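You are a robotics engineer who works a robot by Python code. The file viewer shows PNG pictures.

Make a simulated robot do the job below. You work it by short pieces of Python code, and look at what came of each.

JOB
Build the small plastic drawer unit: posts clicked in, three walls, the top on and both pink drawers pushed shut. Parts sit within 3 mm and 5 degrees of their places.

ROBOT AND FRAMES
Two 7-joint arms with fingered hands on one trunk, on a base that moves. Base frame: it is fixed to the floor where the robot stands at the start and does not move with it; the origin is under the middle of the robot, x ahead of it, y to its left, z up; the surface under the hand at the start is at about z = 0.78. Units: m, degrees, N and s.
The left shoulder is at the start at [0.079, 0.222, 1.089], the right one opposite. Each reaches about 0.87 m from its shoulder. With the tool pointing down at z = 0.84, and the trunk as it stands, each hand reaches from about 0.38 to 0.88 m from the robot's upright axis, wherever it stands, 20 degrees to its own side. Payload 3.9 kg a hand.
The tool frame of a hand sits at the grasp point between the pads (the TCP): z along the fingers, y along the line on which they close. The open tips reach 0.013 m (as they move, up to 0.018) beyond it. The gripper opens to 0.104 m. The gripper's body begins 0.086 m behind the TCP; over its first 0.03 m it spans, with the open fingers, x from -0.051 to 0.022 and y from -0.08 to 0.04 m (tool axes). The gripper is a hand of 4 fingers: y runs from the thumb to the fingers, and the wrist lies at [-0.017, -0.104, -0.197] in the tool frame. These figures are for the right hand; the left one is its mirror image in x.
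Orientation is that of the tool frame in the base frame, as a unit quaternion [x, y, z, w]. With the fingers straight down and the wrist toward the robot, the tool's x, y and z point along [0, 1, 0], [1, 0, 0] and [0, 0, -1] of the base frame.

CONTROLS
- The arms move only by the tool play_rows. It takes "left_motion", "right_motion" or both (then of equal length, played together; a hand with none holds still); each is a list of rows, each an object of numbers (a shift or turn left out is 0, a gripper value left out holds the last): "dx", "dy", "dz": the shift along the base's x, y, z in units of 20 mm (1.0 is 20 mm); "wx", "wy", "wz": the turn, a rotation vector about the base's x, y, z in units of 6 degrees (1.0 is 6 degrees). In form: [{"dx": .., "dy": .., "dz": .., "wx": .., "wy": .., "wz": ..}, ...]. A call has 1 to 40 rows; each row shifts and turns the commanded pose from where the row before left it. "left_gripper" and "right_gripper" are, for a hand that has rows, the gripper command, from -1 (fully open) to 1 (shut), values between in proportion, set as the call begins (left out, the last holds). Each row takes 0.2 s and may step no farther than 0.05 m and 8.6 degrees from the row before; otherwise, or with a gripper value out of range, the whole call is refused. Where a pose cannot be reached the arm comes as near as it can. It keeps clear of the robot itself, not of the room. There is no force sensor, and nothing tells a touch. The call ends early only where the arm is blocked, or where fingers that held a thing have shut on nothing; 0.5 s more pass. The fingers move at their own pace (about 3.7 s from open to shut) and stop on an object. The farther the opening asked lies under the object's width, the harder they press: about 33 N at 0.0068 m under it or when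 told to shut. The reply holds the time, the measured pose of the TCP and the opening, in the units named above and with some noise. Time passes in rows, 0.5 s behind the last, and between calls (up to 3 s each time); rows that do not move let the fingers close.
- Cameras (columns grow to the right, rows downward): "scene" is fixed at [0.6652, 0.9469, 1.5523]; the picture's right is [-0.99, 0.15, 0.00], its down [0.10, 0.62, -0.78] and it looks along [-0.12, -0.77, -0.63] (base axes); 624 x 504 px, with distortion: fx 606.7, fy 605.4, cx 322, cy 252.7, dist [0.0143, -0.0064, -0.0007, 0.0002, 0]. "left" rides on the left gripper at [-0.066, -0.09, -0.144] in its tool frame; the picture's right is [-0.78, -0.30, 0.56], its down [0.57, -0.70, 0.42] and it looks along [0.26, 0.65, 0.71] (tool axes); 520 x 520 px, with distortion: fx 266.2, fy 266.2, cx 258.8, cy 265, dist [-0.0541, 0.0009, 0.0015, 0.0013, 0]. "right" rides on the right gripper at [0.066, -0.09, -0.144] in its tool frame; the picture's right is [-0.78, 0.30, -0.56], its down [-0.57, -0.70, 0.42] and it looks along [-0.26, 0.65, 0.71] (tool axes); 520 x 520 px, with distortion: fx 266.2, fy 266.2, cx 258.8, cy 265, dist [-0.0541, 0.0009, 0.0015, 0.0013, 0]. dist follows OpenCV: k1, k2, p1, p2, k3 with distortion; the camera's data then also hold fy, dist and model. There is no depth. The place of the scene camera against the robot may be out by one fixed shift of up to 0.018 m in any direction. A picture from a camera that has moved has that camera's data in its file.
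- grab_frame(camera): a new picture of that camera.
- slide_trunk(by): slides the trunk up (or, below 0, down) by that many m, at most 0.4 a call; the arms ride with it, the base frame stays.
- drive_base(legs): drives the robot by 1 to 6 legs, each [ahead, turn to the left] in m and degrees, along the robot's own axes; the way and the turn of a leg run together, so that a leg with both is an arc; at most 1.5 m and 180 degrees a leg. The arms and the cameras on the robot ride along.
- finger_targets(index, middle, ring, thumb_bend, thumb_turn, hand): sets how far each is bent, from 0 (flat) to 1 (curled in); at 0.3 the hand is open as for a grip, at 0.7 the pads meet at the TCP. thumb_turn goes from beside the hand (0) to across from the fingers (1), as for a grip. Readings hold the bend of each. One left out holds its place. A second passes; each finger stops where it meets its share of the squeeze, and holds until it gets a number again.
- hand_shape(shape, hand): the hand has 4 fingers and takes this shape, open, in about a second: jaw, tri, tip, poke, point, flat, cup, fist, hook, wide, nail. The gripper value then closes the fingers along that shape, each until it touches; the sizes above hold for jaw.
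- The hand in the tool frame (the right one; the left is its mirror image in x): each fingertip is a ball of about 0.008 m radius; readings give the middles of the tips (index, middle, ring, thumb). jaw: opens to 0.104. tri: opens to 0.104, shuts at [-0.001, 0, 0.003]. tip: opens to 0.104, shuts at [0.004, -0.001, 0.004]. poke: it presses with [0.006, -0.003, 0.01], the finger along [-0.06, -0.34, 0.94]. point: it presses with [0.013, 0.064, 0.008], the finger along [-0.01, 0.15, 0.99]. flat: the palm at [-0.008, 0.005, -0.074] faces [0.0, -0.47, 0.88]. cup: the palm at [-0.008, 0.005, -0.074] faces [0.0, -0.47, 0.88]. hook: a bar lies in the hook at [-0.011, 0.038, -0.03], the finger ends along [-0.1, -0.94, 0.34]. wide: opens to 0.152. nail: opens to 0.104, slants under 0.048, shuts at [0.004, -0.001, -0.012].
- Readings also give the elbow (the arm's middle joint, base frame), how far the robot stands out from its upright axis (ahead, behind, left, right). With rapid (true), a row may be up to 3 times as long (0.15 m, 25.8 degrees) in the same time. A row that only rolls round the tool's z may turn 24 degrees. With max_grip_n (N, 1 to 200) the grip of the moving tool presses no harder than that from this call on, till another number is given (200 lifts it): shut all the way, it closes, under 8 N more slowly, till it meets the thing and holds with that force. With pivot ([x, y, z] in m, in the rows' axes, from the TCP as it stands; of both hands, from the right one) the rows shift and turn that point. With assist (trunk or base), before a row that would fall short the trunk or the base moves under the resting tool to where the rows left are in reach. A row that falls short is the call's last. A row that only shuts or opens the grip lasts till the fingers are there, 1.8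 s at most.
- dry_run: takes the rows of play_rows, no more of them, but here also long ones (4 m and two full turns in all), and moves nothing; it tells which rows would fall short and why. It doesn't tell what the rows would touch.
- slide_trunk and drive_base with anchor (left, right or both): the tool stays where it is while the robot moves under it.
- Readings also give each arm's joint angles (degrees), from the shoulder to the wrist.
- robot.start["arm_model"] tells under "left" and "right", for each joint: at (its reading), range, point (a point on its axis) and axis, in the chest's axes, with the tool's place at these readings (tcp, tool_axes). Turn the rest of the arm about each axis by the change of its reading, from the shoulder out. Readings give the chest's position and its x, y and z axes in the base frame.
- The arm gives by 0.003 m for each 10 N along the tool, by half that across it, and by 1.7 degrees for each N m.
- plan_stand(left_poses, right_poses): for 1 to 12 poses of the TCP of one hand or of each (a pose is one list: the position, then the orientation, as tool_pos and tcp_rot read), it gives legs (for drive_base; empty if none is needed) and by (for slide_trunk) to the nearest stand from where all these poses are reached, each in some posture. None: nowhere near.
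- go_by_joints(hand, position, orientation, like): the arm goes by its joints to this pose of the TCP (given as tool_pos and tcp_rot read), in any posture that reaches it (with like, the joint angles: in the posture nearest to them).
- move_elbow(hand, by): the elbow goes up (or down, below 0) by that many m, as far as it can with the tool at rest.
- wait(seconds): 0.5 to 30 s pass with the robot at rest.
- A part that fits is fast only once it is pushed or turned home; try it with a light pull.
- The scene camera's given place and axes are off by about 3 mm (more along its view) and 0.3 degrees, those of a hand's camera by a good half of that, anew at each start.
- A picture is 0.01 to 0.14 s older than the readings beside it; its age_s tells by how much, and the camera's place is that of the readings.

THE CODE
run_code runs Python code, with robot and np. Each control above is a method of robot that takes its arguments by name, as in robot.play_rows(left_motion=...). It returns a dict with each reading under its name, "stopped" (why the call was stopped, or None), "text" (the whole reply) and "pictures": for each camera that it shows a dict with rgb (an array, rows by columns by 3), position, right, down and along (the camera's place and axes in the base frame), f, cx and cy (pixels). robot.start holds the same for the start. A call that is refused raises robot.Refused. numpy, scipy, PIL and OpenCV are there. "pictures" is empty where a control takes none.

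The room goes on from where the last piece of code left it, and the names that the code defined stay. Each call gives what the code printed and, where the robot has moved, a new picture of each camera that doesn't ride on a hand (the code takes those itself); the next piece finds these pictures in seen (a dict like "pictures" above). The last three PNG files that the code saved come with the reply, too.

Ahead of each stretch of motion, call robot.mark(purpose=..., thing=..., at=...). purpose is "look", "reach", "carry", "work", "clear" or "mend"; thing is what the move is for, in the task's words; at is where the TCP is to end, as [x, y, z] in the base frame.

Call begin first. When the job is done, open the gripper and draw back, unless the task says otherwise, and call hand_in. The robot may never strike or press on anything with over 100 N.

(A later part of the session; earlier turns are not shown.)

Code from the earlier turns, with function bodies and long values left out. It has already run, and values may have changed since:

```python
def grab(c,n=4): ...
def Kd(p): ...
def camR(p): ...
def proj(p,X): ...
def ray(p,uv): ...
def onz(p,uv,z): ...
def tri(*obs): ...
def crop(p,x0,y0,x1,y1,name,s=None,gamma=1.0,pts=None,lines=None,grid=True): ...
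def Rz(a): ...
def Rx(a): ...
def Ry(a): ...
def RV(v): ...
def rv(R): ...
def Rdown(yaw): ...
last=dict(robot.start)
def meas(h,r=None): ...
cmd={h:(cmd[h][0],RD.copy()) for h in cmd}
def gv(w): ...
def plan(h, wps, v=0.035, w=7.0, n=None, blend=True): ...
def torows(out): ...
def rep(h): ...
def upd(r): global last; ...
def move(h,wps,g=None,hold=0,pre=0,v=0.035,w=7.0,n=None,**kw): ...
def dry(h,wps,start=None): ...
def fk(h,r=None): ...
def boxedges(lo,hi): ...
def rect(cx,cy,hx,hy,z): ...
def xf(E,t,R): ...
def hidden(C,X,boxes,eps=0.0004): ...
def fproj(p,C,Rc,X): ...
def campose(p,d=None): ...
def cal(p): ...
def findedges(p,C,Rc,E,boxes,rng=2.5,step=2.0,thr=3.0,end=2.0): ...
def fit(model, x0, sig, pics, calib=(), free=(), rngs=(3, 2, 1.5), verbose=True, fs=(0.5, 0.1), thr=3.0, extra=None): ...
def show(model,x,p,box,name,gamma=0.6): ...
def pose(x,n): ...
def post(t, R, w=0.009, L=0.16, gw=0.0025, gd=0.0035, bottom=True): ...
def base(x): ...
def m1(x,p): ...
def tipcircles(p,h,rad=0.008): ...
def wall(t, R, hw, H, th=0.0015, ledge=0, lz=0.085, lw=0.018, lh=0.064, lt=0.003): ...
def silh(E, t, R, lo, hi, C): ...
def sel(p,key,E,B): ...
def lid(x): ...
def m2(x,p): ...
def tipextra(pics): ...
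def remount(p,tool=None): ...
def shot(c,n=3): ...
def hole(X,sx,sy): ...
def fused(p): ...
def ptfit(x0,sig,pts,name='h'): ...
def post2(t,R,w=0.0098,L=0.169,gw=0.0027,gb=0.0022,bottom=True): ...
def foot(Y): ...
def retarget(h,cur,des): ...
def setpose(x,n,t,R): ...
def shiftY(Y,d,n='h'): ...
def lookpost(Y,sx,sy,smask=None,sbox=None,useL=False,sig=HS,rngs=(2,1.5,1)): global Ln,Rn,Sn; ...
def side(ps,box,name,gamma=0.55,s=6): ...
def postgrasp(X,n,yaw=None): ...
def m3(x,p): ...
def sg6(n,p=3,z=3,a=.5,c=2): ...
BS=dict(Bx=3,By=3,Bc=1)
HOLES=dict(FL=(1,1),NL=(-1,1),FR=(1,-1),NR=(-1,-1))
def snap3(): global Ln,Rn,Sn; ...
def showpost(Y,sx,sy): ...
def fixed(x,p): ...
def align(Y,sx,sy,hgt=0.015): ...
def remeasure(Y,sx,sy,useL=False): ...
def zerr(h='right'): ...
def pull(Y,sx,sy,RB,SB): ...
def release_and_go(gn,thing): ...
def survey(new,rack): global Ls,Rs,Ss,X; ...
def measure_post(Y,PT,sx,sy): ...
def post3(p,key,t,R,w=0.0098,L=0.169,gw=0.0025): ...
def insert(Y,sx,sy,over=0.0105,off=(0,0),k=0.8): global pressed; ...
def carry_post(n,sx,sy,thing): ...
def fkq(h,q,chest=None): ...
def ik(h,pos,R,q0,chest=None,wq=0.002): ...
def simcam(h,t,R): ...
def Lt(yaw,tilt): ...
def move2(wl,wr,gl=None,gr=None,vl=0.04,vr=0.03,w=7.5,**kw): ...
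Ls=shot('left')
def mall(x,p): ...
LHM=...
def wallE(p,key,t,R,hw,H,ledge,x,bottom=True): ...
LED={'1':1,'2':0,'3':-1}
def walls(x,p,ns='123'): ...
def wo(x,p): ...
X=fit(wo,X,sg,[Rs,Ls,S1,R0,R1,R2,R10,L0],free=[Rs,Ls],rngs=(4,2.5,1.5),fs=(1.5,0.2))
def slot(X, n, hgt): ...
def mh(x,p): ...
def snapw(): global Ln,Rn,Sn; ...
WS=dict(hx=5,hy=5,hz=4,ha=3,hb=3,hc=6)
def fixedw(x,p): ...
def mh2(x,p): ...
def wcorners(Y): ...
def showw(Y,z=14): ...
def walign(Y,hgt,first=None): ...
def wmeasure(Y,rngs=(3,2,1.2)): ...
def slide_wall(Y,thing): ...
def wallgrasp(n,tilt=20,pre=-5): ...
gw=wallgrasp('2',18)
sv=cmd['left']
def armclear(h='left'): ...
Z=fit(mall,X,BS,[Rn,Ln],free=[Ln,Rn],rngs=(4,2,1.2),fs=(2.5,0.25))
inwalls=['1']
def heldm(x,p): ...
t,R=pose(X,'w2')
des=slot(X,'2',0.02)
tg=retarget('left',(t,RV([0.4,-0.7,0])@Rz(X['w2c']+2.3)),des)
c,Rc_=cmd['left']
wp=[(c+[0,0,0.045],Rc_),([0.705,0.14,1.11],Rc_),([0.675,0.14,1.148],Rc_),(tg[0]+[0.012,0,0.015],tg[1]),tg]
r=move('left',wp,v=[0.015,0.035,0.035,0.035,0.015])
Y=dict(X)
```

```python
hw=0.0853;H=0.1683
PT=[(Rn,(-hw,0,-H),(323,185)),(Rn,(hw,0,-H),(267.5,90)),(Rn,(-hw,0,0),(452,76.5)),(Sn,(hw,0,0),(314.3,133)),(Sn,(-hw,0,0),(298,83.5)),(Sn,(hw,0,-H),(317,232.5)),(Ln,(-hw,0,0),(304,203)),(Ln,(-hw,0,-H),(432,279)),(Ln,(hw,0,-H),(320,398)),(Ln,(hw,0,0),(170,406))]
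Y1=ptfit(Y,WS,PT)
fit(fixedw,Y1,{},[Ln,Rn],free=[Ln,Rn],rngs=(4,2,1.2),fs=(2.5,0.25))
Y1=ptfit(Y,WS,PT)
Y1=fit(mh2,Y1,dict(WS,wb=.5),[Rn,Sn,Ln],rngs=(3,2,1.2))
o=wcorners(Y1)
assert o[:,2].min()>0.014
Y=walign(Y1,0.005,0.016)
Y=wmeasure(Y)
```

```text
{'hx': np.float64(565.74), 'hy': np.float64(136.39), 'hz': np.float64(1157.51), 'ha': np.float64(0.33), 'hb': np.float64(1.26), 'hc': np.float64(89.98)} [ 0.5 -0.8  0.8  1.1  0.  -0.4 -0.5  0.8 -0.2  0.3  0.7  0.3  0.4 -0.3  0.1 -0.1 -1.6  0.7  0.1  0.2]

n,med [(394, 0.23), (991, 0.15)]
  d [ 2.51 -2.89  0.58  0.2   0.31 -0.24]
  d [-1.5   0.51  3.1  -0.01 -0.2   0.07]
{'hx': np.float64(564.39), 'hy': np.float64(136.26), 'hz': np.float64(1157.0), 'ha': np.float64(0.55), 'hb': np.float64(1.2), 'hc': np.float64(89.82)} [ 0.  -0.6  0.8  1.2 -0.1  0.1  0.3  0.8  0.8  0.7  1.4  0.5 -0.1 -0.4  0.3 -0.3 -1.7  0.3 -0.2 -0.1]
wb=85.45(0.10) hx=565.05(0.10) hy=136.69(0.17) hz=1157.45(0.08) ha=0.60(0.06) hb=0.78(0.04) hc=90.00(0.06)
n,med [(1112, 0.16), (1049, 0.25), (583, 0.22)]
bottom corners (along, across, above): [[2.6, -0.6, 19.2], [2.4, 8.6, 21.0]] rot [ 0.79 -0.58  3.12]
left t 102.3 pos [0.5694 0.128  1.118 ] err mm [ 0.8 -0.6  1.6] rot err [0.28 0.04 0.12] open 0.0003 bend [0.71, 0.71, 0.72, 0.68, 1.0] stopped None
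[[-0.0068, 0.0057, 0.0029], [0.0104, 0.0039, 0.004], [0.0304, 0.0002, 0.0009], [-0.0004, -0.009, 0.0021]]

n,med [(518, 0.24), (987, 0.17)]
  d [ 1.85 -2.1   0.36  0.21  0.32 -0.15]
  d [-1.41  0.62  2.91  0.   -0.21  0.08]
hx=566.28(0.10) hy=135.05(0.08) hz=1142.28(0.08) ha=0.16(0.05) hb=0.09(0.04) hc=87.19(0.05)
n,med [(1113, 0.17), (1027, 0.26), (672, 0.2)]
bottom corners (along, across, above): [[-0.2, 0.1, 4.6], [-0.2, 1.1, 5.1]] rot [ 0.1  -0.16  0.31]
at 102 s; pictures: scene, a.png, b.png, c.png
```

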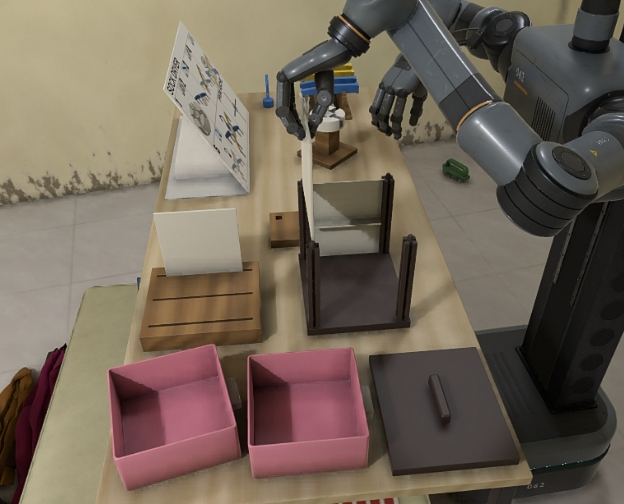

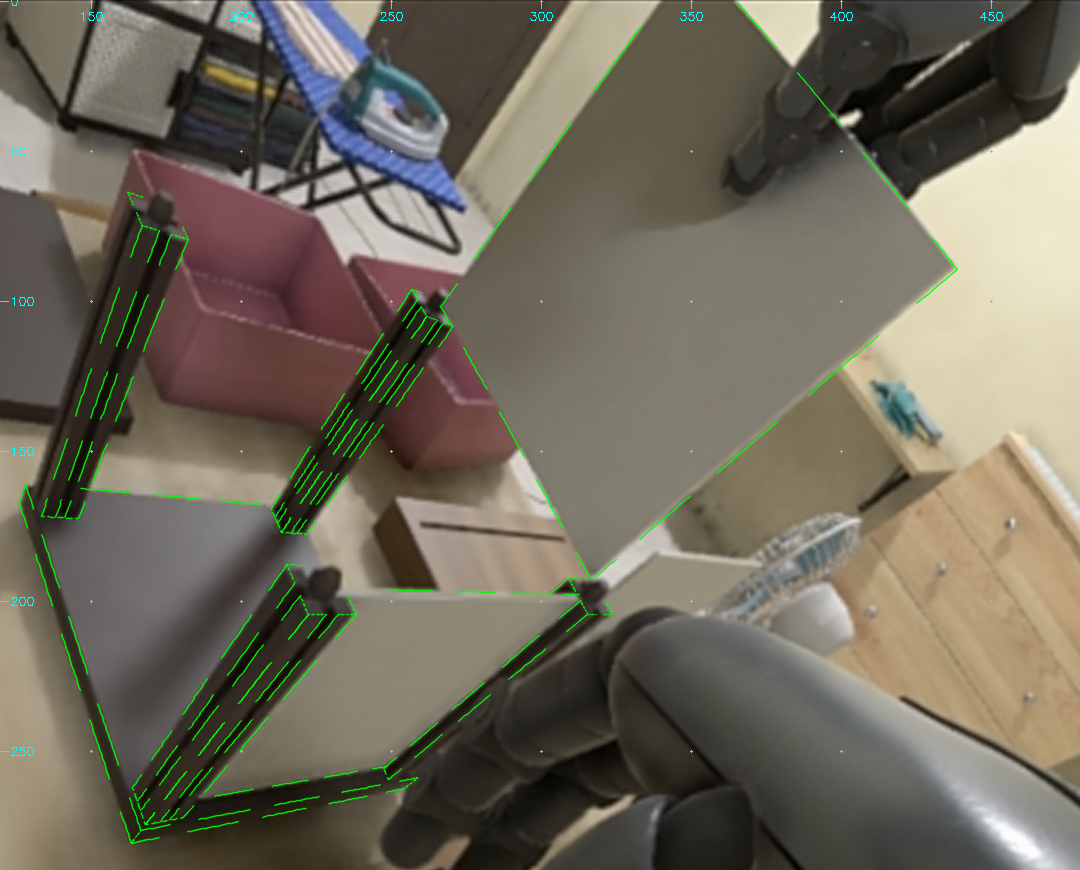

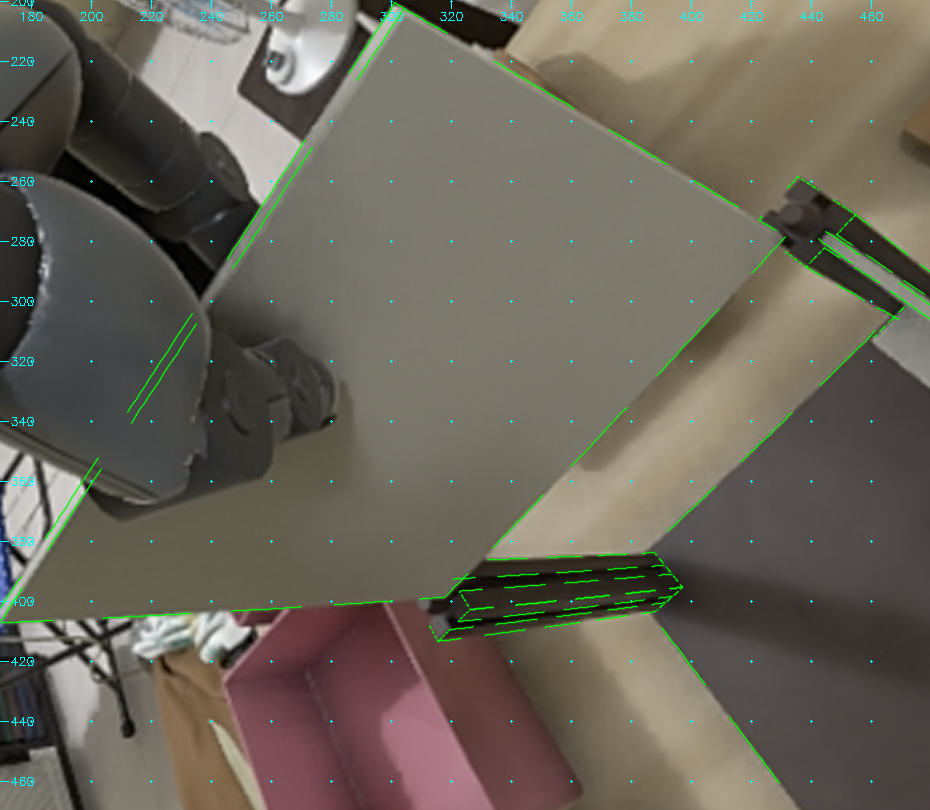

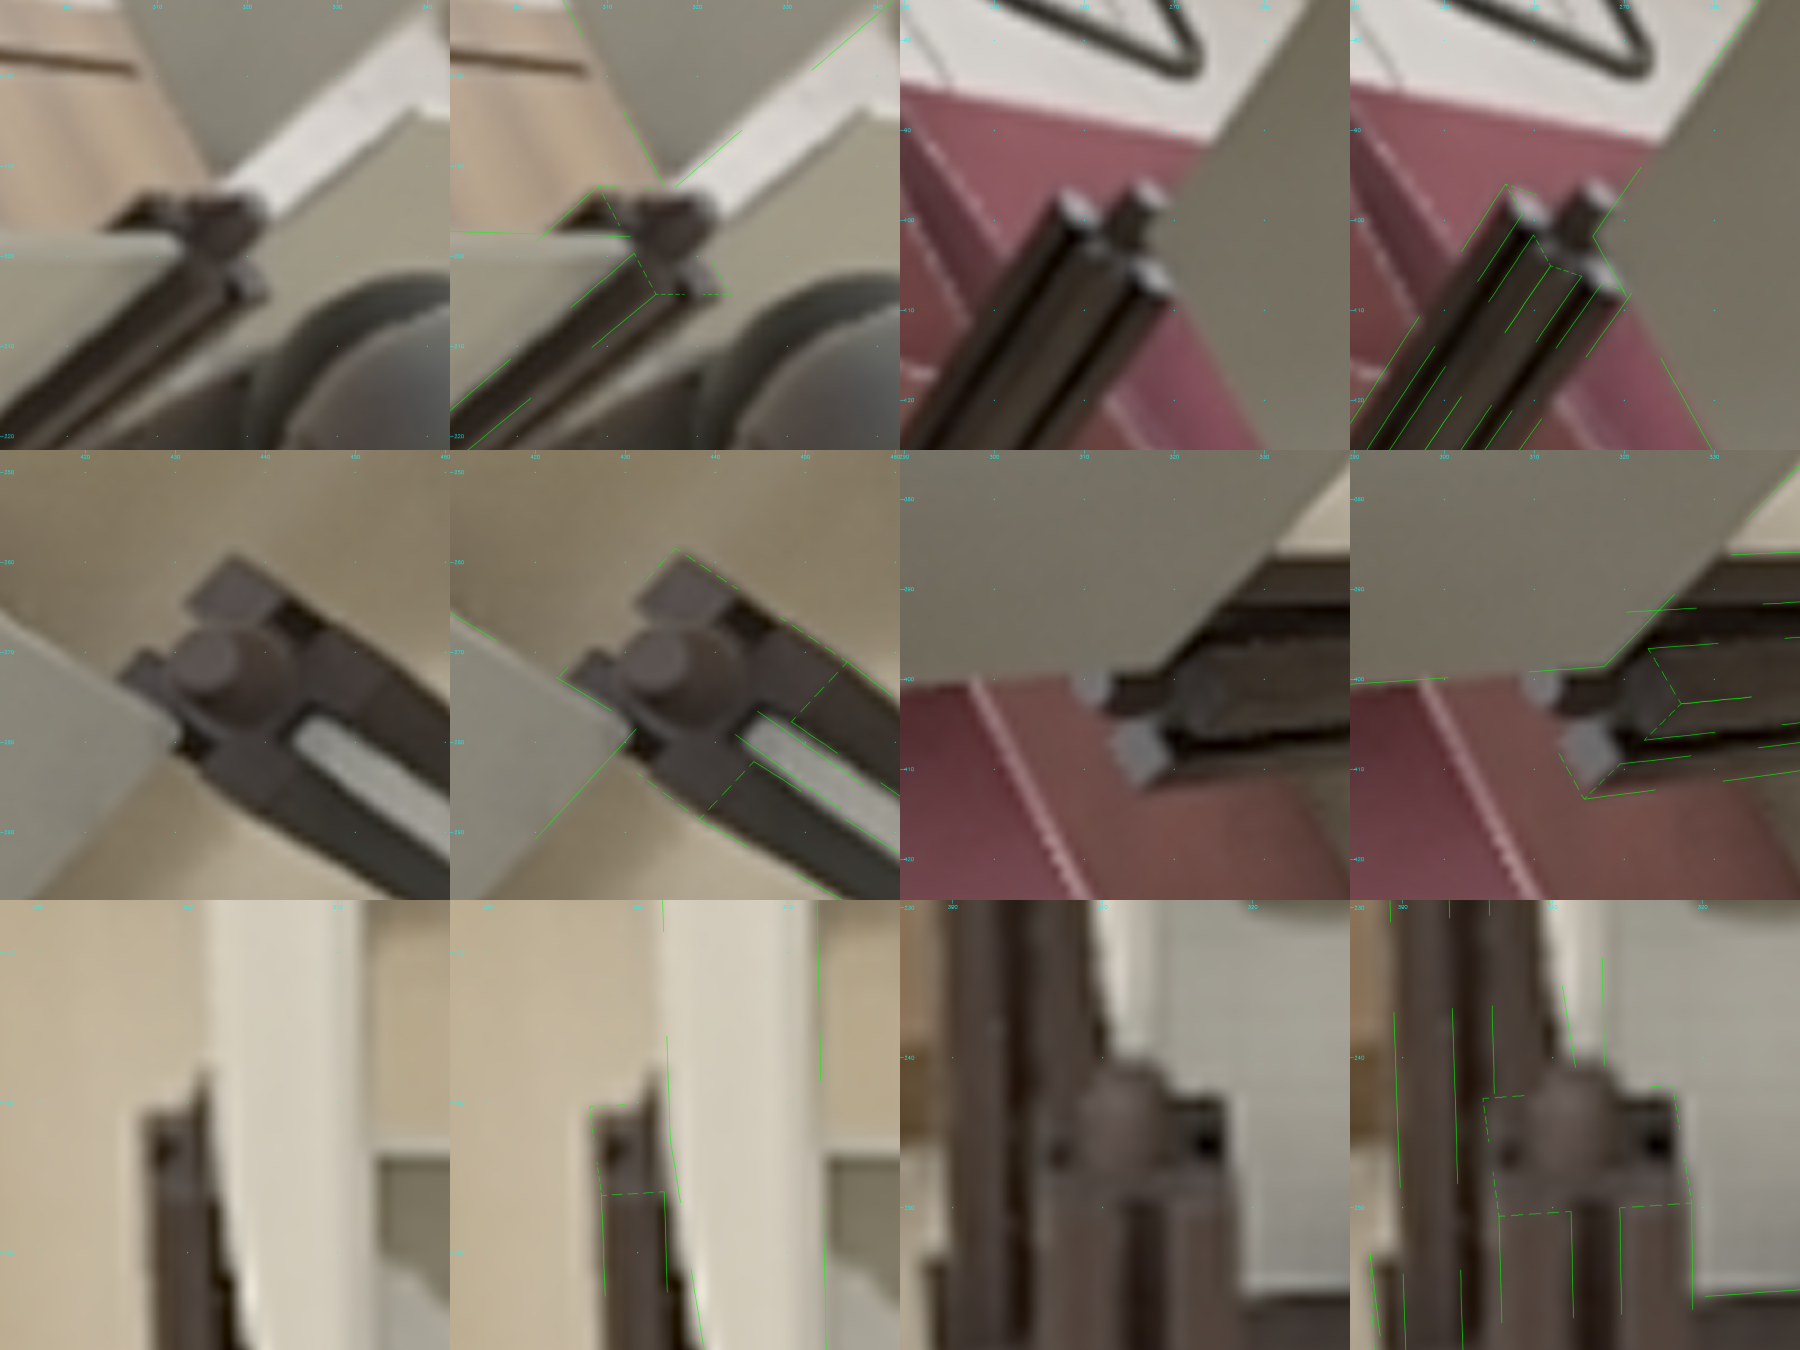

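```python
def enter(Y):
    z0=zerr('left')
    des=slot(Y,Y['hn'],-0.004);tg=retarget('left',pose(Y,'h'),des)
    r=move('left',[(tg[0]+[0,0,0.0075],tg[1]),tg],v=0.003);ld=zerr('left')-z0;print(r['left_fingertips'],'load',ld)
    Y=dict(Y);setpose(Y,'h',*des)
    Y=wmeasure(Y,rngs=(4,2,1.2));o=wcorners(Y)
    return Y,(ld<1.5 and o[:,2].max()<-0.0028 and np.abs(o[:,1]).max()<0.0016)
Y,ok=enter(Y);print(ok)
if ok:
    ok=slide_wall(Y,'back wall')
    if ok: Y=wmeasure(Y,rngs=(4,2,1.2))
```

```text
left t 103.7 pos [0.5687 0.1297 1.108 ] err mm [-0.3  0.5  0.7] rot err [-0.1   0.21 -0.23] open 0.0003 bend [0.71, 0.71, 0.72, 0.68, 1.0] stopped None
[[-0.0068, 0.0057, 0.0029], [0.0104, 0.0039, 0.004], [0.0304, 0.0002, 0.0009], [-0.0004, -0.009, 0.0021]] load 0.21639300119491445

n,med [(509, 0.22), (961, 0.16)]
  d [ 1.27 -1.89  0.97  0.26  0.21 -0.11]
  d [-1.33  0.63  2.98 -0.02 -0.18  0.06]
hx=566.16(0.10) hy=135.93(0.08) hz=1132.72(0.08) ha=-0.28(0.05) hb=0.11(0.04) hc=86.80(0.05)
n,med [(1091, 0.16), (1017, 0.25), (664, 0.19)]
bottom corners (along, across, above): [[-0.6, 0.9, -4.3], [-0.6, 0.6, -5.1]] rot [ 0.09  0.28 -0.08]
bottom corners (along, across, above): [[-0.6, 0.9, -4.3], [-0.6, 0.6, -5.1]] rot [ 0.09  0.28 -0.08]
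True
left t 104.8 pos [0.568  0.1298 1.0772] err mm [-1.   0.6 -0.1] rot err [-0.19  0.14 -0.25] open 0.0003 bend [0.71, 0.71, 0.72, 0.68, 1.0] stopped None
load -1.050381487179397 [0.309, 0.4086, 1.1365]
left t 107.1 pos [0.5697 0.1282 0.9404] err mm [ 0.7 -1.   1.4] rot err [-0.03  0.12 -0.24] open 0.0003 bend [0.71, 0.71, 0.72, 0.68, 1.0] stopped None
load 2.3078953505824007 [0.2952, 0.4241, 1.0798] [[-0.0068, 0.0057, 0.0029], [0.0104, 0.0039, 0.004], [0.0295, 0.0011, -0.0009], [-0.0004, -0.009, 0.0021]]

n,med [(523, 0.24), (865, 0.16)]
  d [ 0.73 -2.61  1.32  0.47  0.15 -0.09]
  d [-0.75  0.57  3.83  0.07 -0.16  0.04]
hx=566.85(0.31) hy=135.88(4.99) hz=967.79(0.15) ha=0.12(0.14) hb=-0.02(0.05) hc=87.11(0.15)
n,med [(937, 0.16), (923, 0.26), (608, 0.21)]
bottom corners (along, across, above): [[0.5, -0.6, -169.8], [0.5, 0.1, -169.4]] rot [-0.01 -0.12  0.23]
at 107 s; pictures: scene, a.png, b.png, c.png
```

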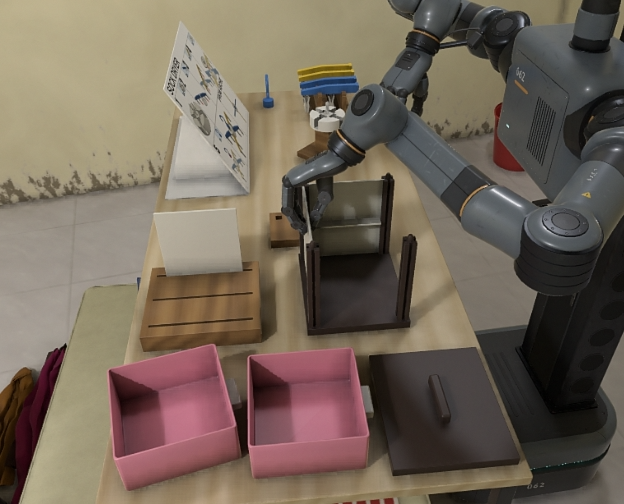

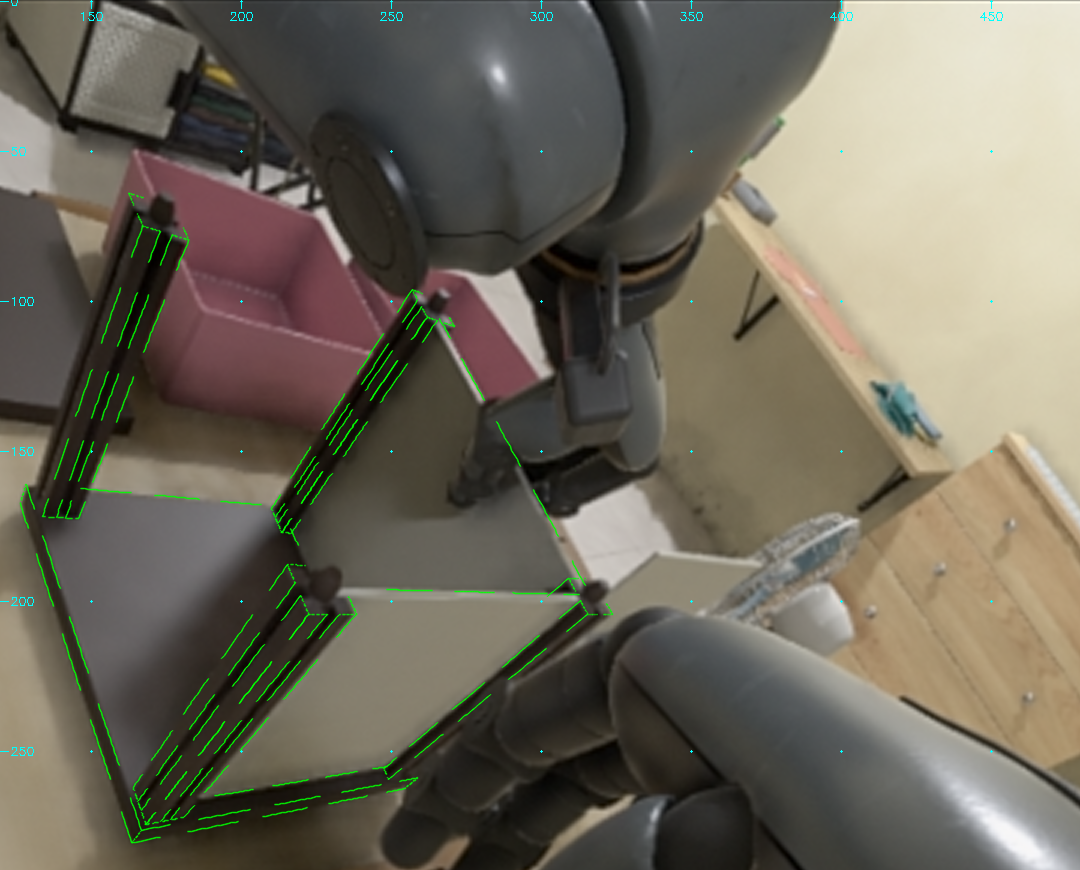

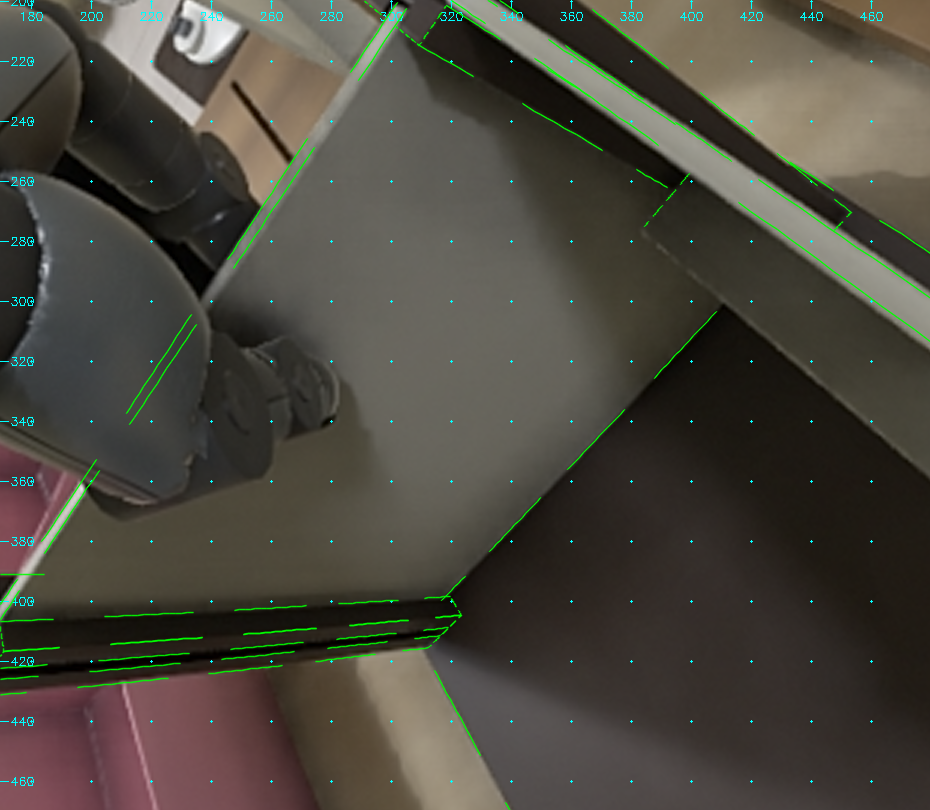

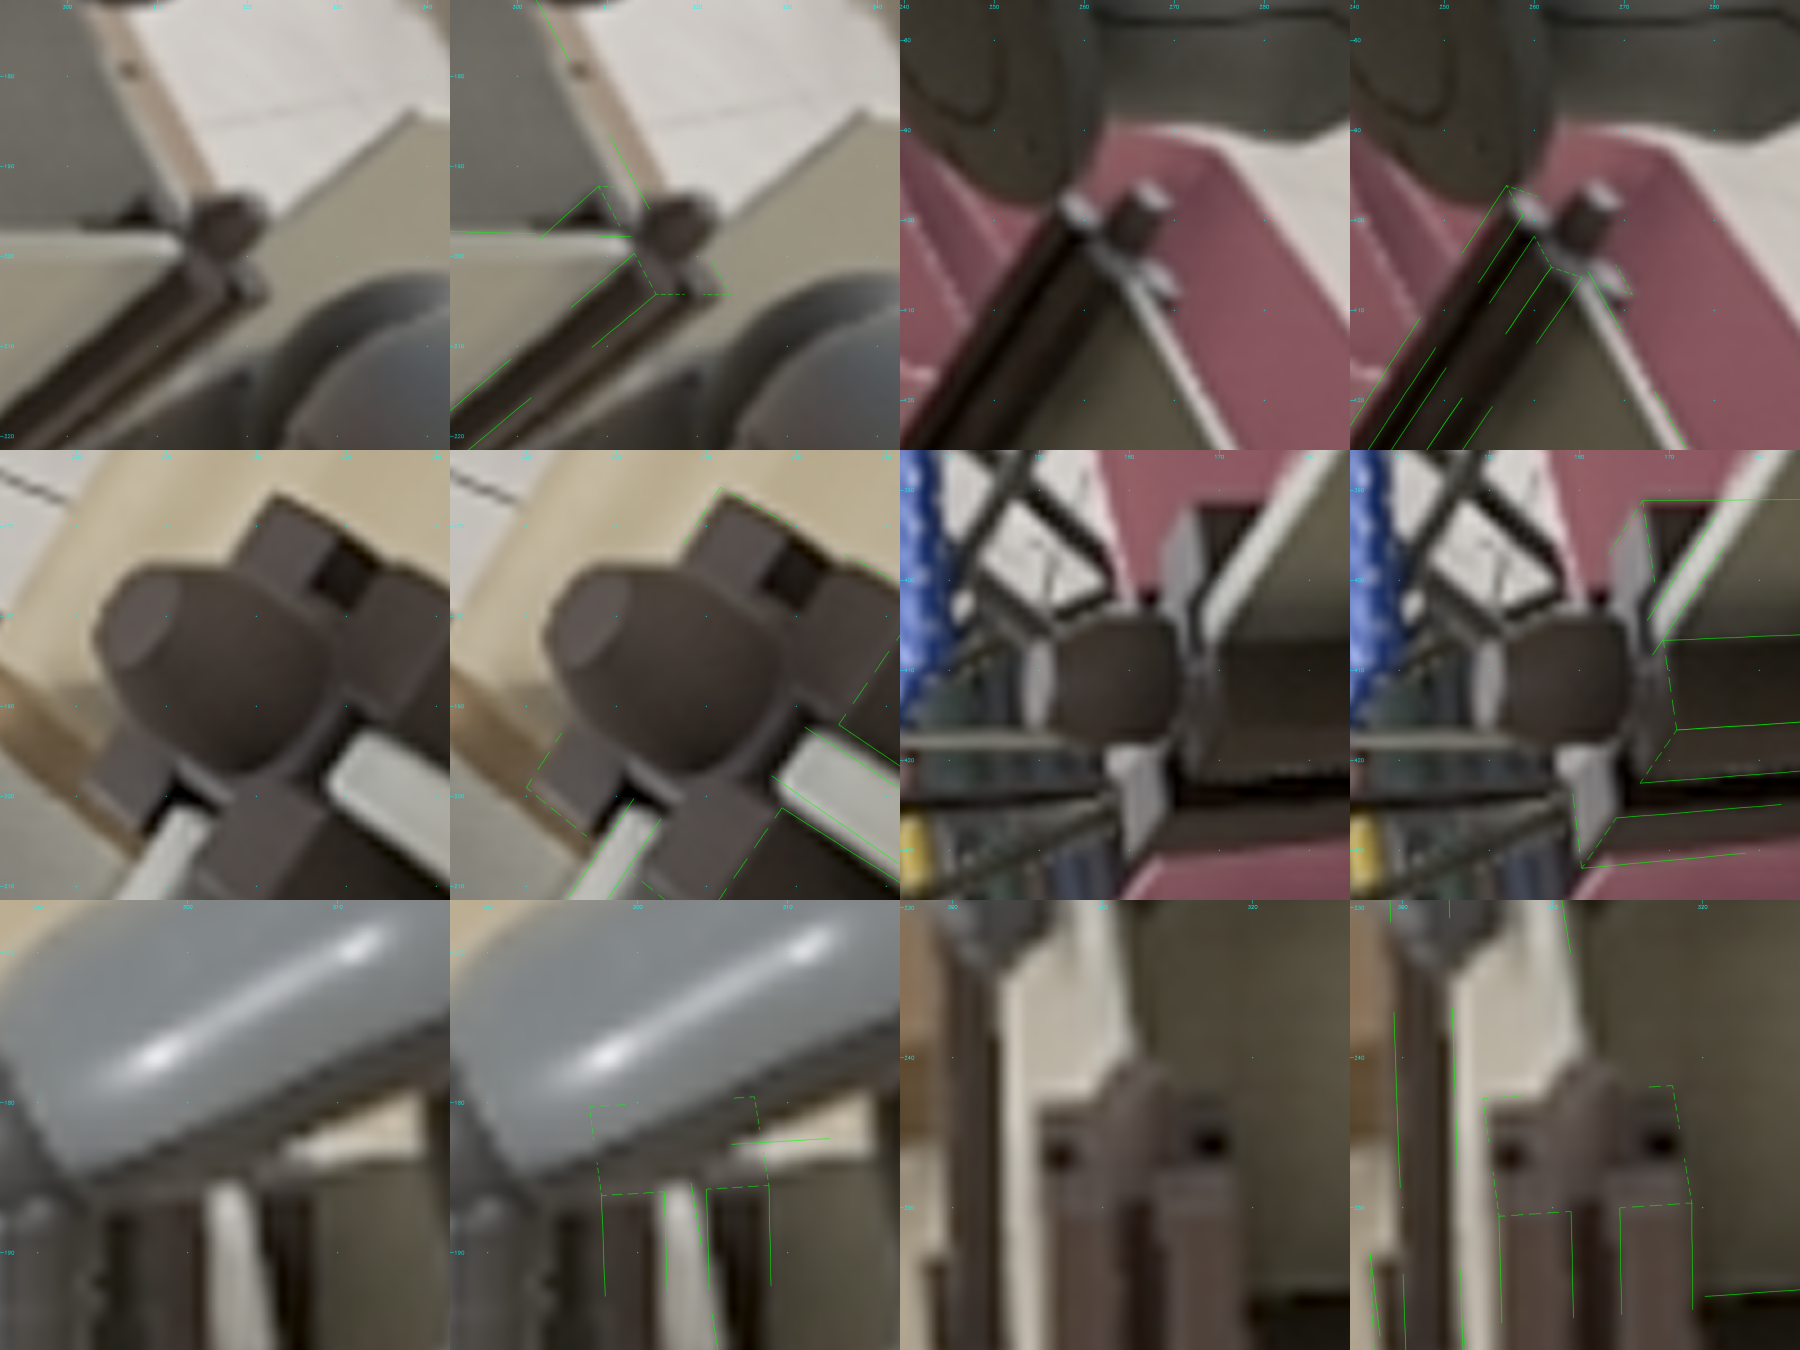

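```python
inwalls=['1','2']
gw=wallgrasp('3',20,-7)
c,Rc_=cmd['left']
wp=[(c+[0,-0.005,0.06],Rc_),(c+[0.02,-0.008,0.08],Rz(-8)@Rc_),(gw[0]+[-0.03,0.005,0.08],gw[1]),(gw[0]+[-0.01,0,0.055],gw[1]),gw]
t=dry('left',wp);print(t);assert t.startswith('every')
robot.mark(purpose='clear',thing='back wall',at=list(wp[0][0]))
r=move('left',[(c+[0,0,0.002],None)],n=1,g=gv(0.034),hold=2)
robot.mark(purpose='reach',thing='second side wall',at=list(gw[0]))
assert r['left_opening']>0.02
r=move('left',wp[:-1],v=[0.02,0.03,0.04,0.02]);print(r['left_elbow'],armclear())
if min(armclear().values())>0.095:
    r=move('left',wp[-1:],v=0.015);print(r['left_elbow'],armclear())
snapw();Ln['d']=Ls['d'].copy()
for p in (Rn,Sn,Ln):p['walls']='3'
Ln['mask']=LHM
Z=fit(mall,X,BS,[Rn,Ln,Sn],free=[Ln,Rn],rngs=(4,2,1.2),fs=(2.5,0.25))
show(mall,Z,Ln,(170,150,480,470),'b',0.8);show(mall,Z,Rn,(120,0,480,290),'a',0.8)
```

```text
every row is in reach
left fingertips at the last pose, as now bent (base frame): [[0.743, 0.073, 0.922], [0.76, 0.072, 0.928], [0.776, 0.072, 0.938], [0.752, 0.086, 0.926]]
left t 108.2 pos [0.5692 0.1283 0.9403] err mm [ 0.2 -0.9 -0.7] rot err [-0.1   0.21 -0.23] open 0.0233 bend [0.61, 0.62, 0.64, 0.6, 1.0] stopped None
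left t 112.7 pos [0.7403 0.0773 0.9821] err mm [ 0.8 -0.  -0.9] rot err [ 0.08 -0.26 -0.03] open 0.0336 bend [0.57, 0.57, 0.57, 0.57, 1.0] stopped None
[0.3723, 0.2774, 1.1056] {'FL': 0.166, 'NL': 0.139, 'FR': 0.249, 'NR': 0.255}
left t 114.2 pos [0.7494 0.077  0.9274] err mm [-0.1 -0.3 -0.6] rot err [ 0.08 -0.26 -0.03] open 0.0336 bend [0.57, 0.57, 0.57, 0.57, 1.0] stopped None
[0.377, 0.267, 1.0823] {'FL': 0.126, 'NL': 0.112, 'FR': 0.219, 'NR': 0.234}
Bx=490.21(0.05) By=139.79(0.12) Bc=-3.20(0.03)
n,med [(900, 0.17), (335, 0.32), (905, 0.23)]
  d [ 0.6  -1.75 -0.59 -0.13  0.36  0.06]
  d [-2.06  0.28  3.78  0.03 -0.21  0.02]
at 114 s; pictures: scene, b.png, a.png
```

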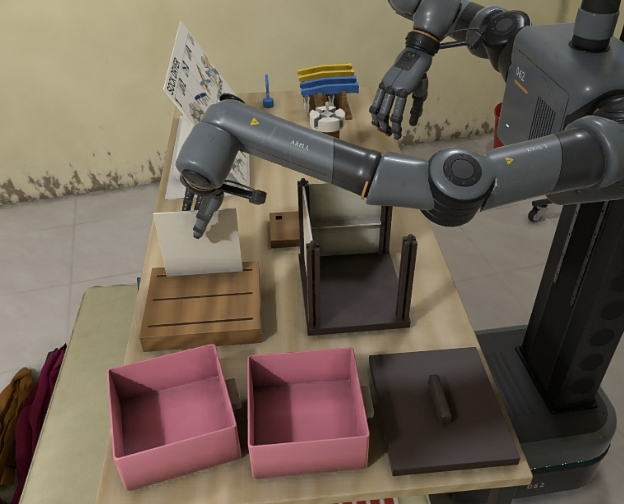

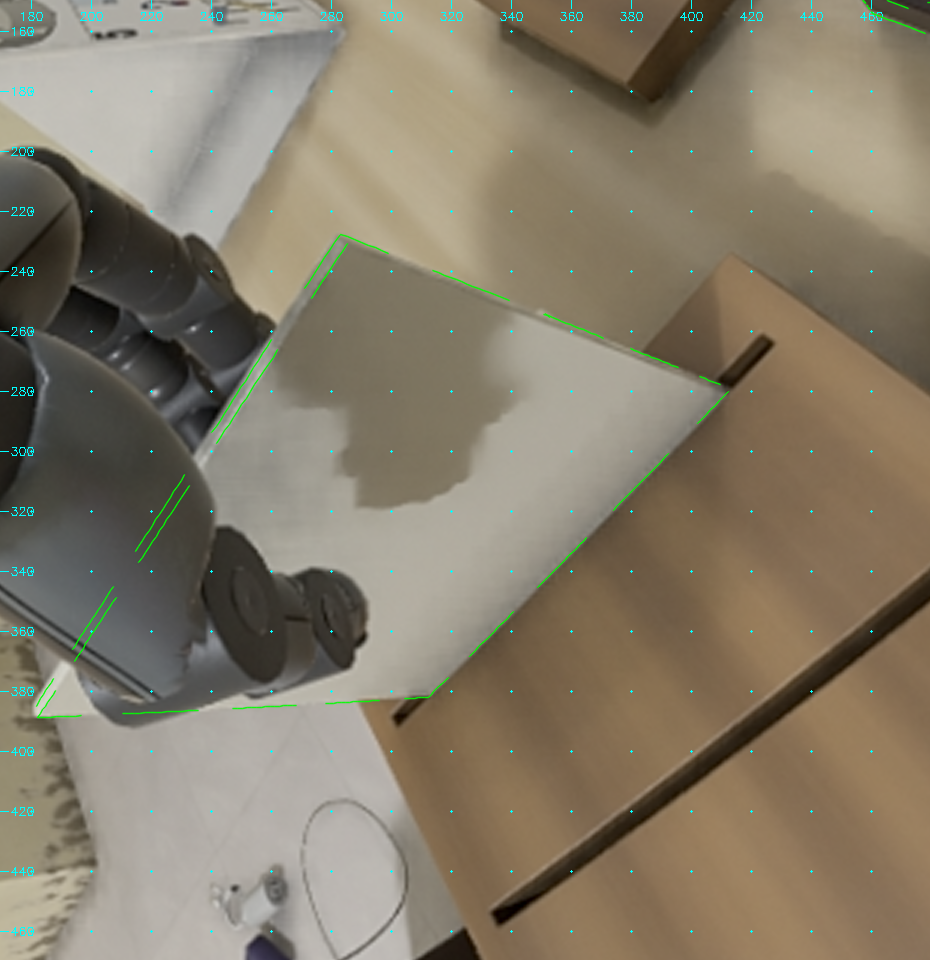

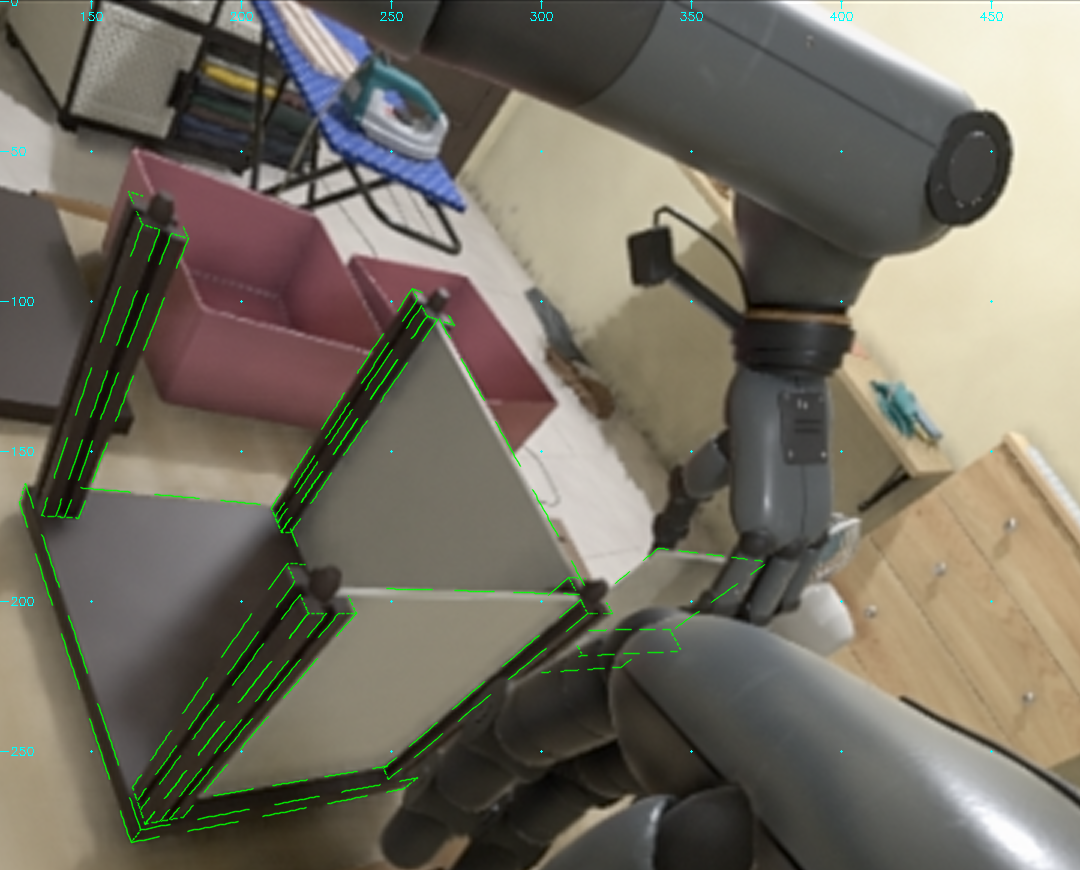

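```python
for k in ['Bx','By','Bc']:X[k]=Z[k]
r=move('left',[],g=1,hold=1);print(r['left_fingertips'])
t,R=pose(X,'w3');des=slot(X,'3',0.02);tg=retarget('left',(t+[0,0.001,0],RV([1.0,-1.0,0])@Rz(X['w3c']+2.5)),des);c,Rc_=cmd['left']
wp=[(c+[0,0,0.045],Rc_),([0.705,0.09,1.11],Rc_),([0.665,0.115,1.148],Rc_),(tg[0]+[0.015,-0.01,0.015],tg[1]),tg]
t=dry('left',wp+[(tg[0]-[0,0,0.1],tg[1]),(tg[0]-[0,0,0.195],tg[1])]);print(t);assert t.startswith('every')
robot.mark(purpose='carry',thing='second side wall',at=list(tg[0]-[0,0,0.19]))
r=move('left',wp,v=[0.015,0.035,0.035,0.035,0.015]);print(r['left_fingertips'],r['left_elbow'],r['left_joint angles'])
Y=dict(X);setpose(Y,'h',*des);Y.update(hH=168.3,hn='3',rack='')
snapw();Ln['d']=np.array([0.5,-3,1,0.1,0.1,0])
show(mh,Y,Rn,(120,0,430,260),'a',0.8);show(mh,Y,Ln,(150,180,480,470),'b',0.8);show(mh,Y,Sn,(280,100,450,320),'c',0.8)
```

```text
left t 116.2 pos [0.7494 0.0772 0.9276] err mm [-0.1 -0.1 -0.4] rot err [ 0.08 -0.26 -0.03] open 0.0 bend [0.68, 0.71, 0.71, 0.69, 1.0] stopped None
[[-0.0076, 0.0049, 0.0049], [0.0114, 0.0032, 0.0024], [0.0295, 0.0024, 0.0004], [0.0, -0.0087, 0.0023]]
every row is in reach
left fingertips at the last pose, as now bent (base frame): [[0.484, 0.227, 0.927], [0.5, 0.224, 0.935], [0.518, 0.223, 0.943], [0.493, 0.239, 0.931]]
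left t 120.2 pos [0.4904 0.2314 1.1303] err mm [0.6 1.4 0.1] rot err [ 0.06  0.06 -0.07] open 0.0 bend [0.69, 0.71, 0.71, 0.69, 1.0] stopped None
[[-0.0076, 0.0049, 0.0049], [0.0114, 0.0032, 0.0024], [0.0311, 0.0017, -0.0002], [-0.0002, -0.0095, 0.0028]] [0.1931, 0.4862, 1.1478] [59.6, 87.7, -18.6, 107.7, 134.2, -87.1, -59.7]
at 120 s; pictures: scene, a.png, b.png, c.png
```

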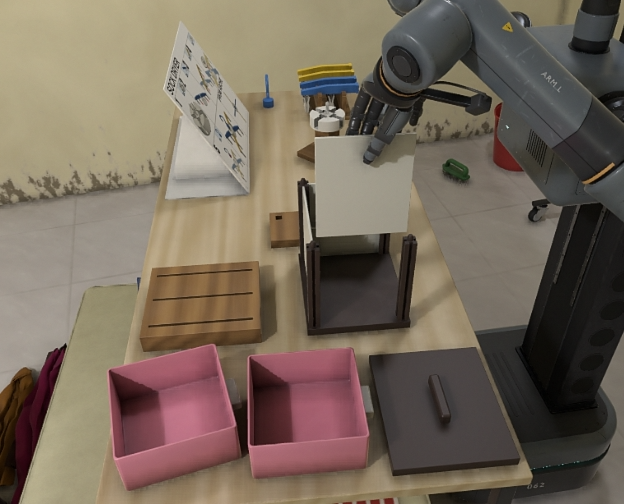

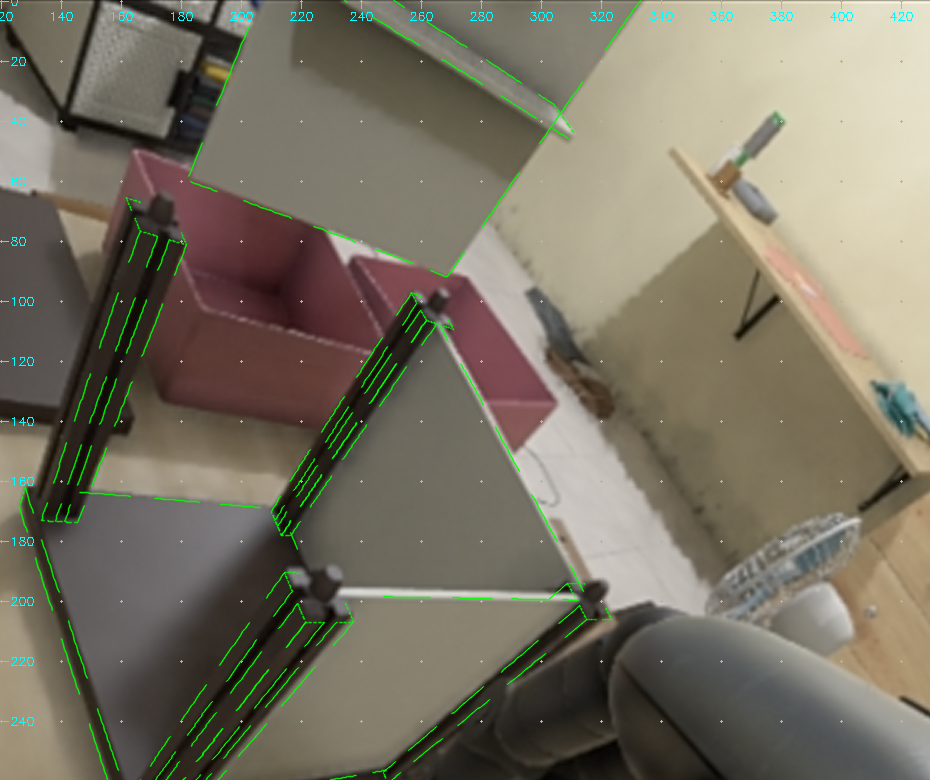

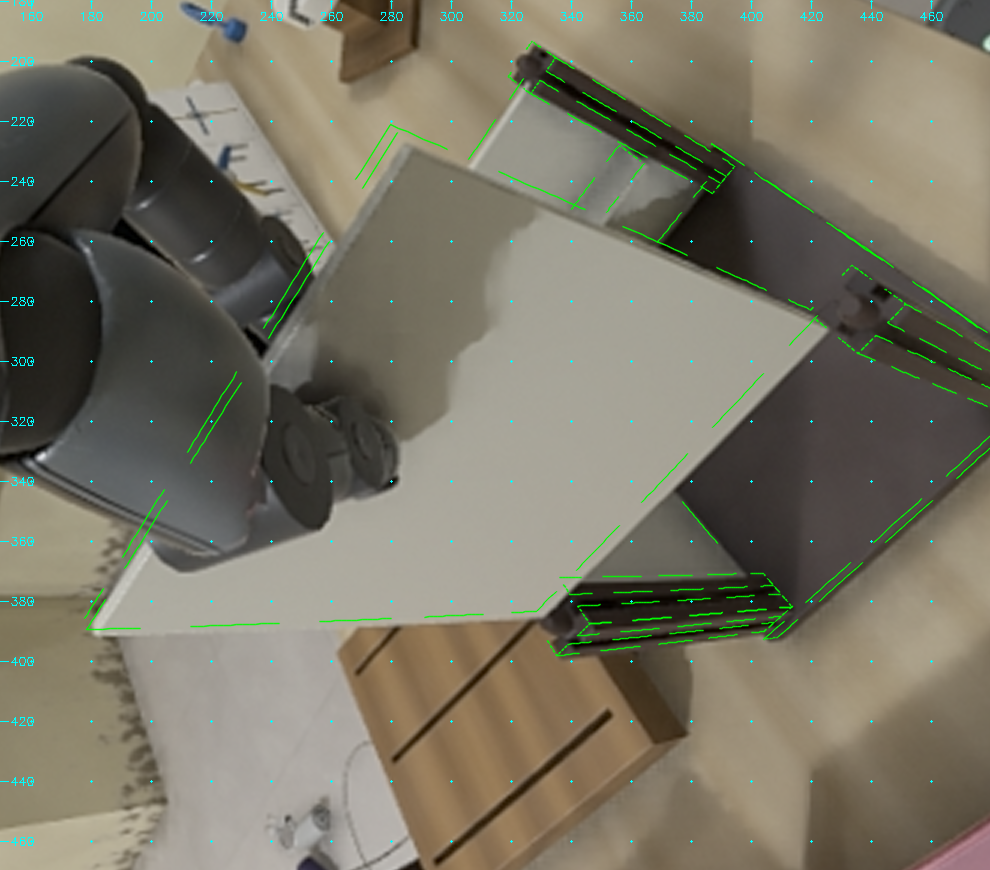

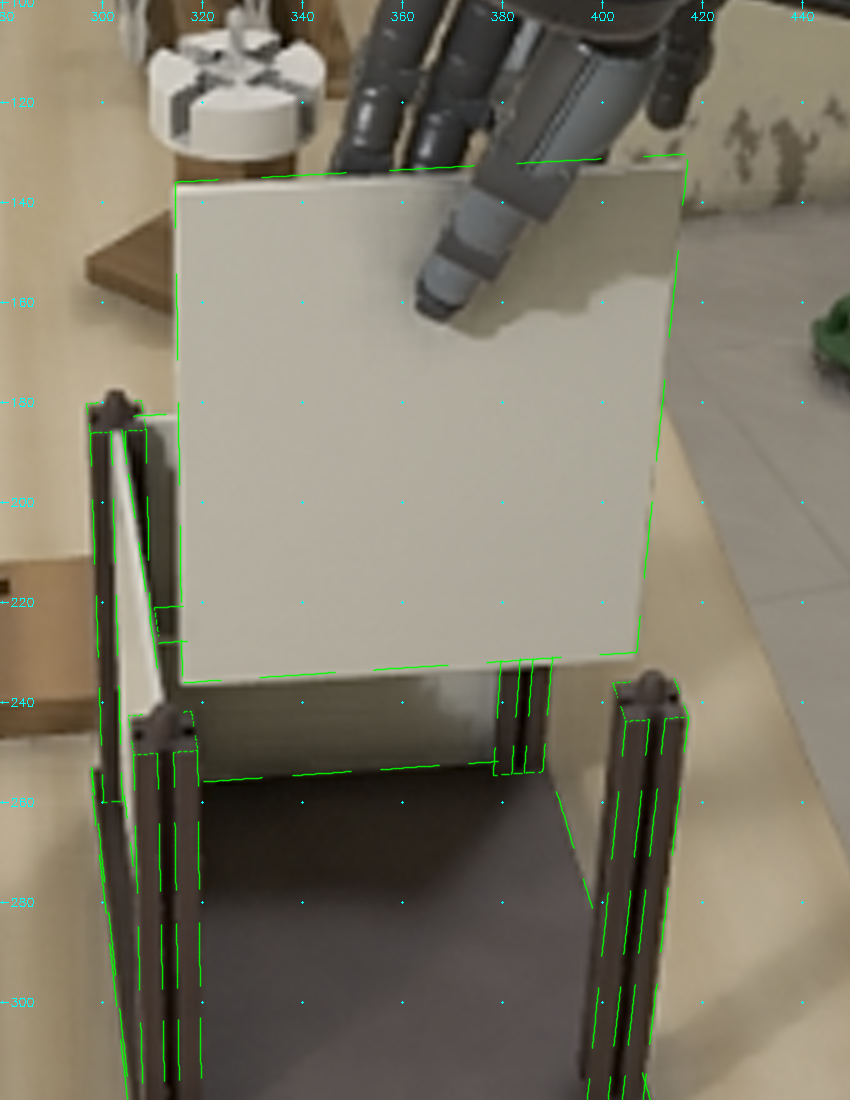

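```python
hw=0.0702;H=0.1683
PT=[(Rn,(-hw,0,-H),(182,59)),(Rn,(hw,0,-H),(268.5,91.5)),(Sn,(hw,0,0),(314.5,137)),(Sn,(-hw,0,0),(416.5,132.5)),(Sn,(hw,0,-H),(315.7,236.5)),(Sn,(-hw,0,-H),(406.8,230.5)),(Ln,(-hw,0,0),(285.3,228)),(Ln,(-hw,0,-H),(425.5,287.5)),(Ln,(hw,0,-H),(330,384.5)),(Ln,(hw,0,0),(180.5,390.3))]
Y1=ptfit(Y,WS,PT)
fit(fixedw,Y1,{},[Ln,Rn],free=[Ln,Rn],rngs=(4,2,1.2),fs=(2.5,0.25))
Y1=ptfit(Y,WS,PT)
Y1=fit(mh2,Y1,WS,[Rn,Sn,Ln],rngs=(3,2,1.2))
o=wcorners(Y1)
assert o[:,2].min()>0.014
Y=walign(Y1,0.005,0.014)
Y=wmeasure(Y)
```

```text
{'hx': np.float64(496.22), 'hy': np.float64(234.28), 'hz': np.float64(1155.51), 'ha': np.float64(0.17), 'hb': np.float64(0.0), 'hc': np.float64(-3.95)} [-0.2 -0.5 -1.1 -0.4 -0.2  1.1  0.2  0.7  0.1  0.7 -0.2  1.3 -0.1 -0.1 -1.1  0.  -0.7 -0.3 -0.2 -0.1]

n,med [(705, 0.15), (861, 0.19)]
  d [-0.24 -4.87  2.89  0.21  0.19 -0.05]
  d [ 2.53 -2.71 -0.88  0.7   0.08  0.26]
{'hx': np.float64(495.87), 'hy': np.float64(232.16), 'hz': np.float64(1155.88), 'ha': np.float64(0.28), 'hb': np.float64(0.02), 'hc': np.float64(-4.03)} [ 0.1  0.1 -0.8 -0.2 -0.2  0.1  0.1 -0.3  0.2 -0.2 -0.2  0.4  0.  -0.   0.   0.1 -0.1 -0.2 -0.2  0.1]
hx=496.07(0.09) hy=232.66(0.10) hz=1156.48(0.06) ha=0.14(0.04) hb=0.02(0.05) hc=-4.36(0.06)
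n,med [(1010, 0.2), (820, 0.21), (864, 0.15)]
bottom corners (along, across, above): [[0.6, 2.9, 19.1], [0.6, 0.0, 19.0]] rot [ 0.13  0.03 -1.15]
left t 121.3 pos [0.4896 0.2307 1.1168] err mm [0.5 1.9 1. ] rot err [-0.03  0.14  0.13] open 0.0 bend [0.68, 0.71, 0.72, 0.69, 1.0] stopped None
[[-0.0076, 0.0049, 0.0049], [0.0114, 0.0032, 0.0024], [0.0293, 0.001, -0.0002], [-0.0002, -0.0095, 0.0028]]

n,med [(746, 0.16), (882, 0.2)]
  d [-0.45 -5.12  2.78  0.17  0.19 -0.05]
  d [ 2.58 -2.78 -1.02  0.71  0.08  0.32]
hx=495.08(0.09) hy=232.12(0.10) hz=1142.27(0.05) ha=-0.26(0.04) hb=0.19(0.05) hc=-2.59(0.06)
n,med [(1030, 0.2), (808, 0.2), (895, 0.16)]
bottom corners (along, across, above): [[-0.8, -1.1, 5.1], [-0.8, 0.4, 4.7]] rot [-0.26  0.17  0.62]
at 121 s; pictures: scene, a.png, b.png, c.png
```

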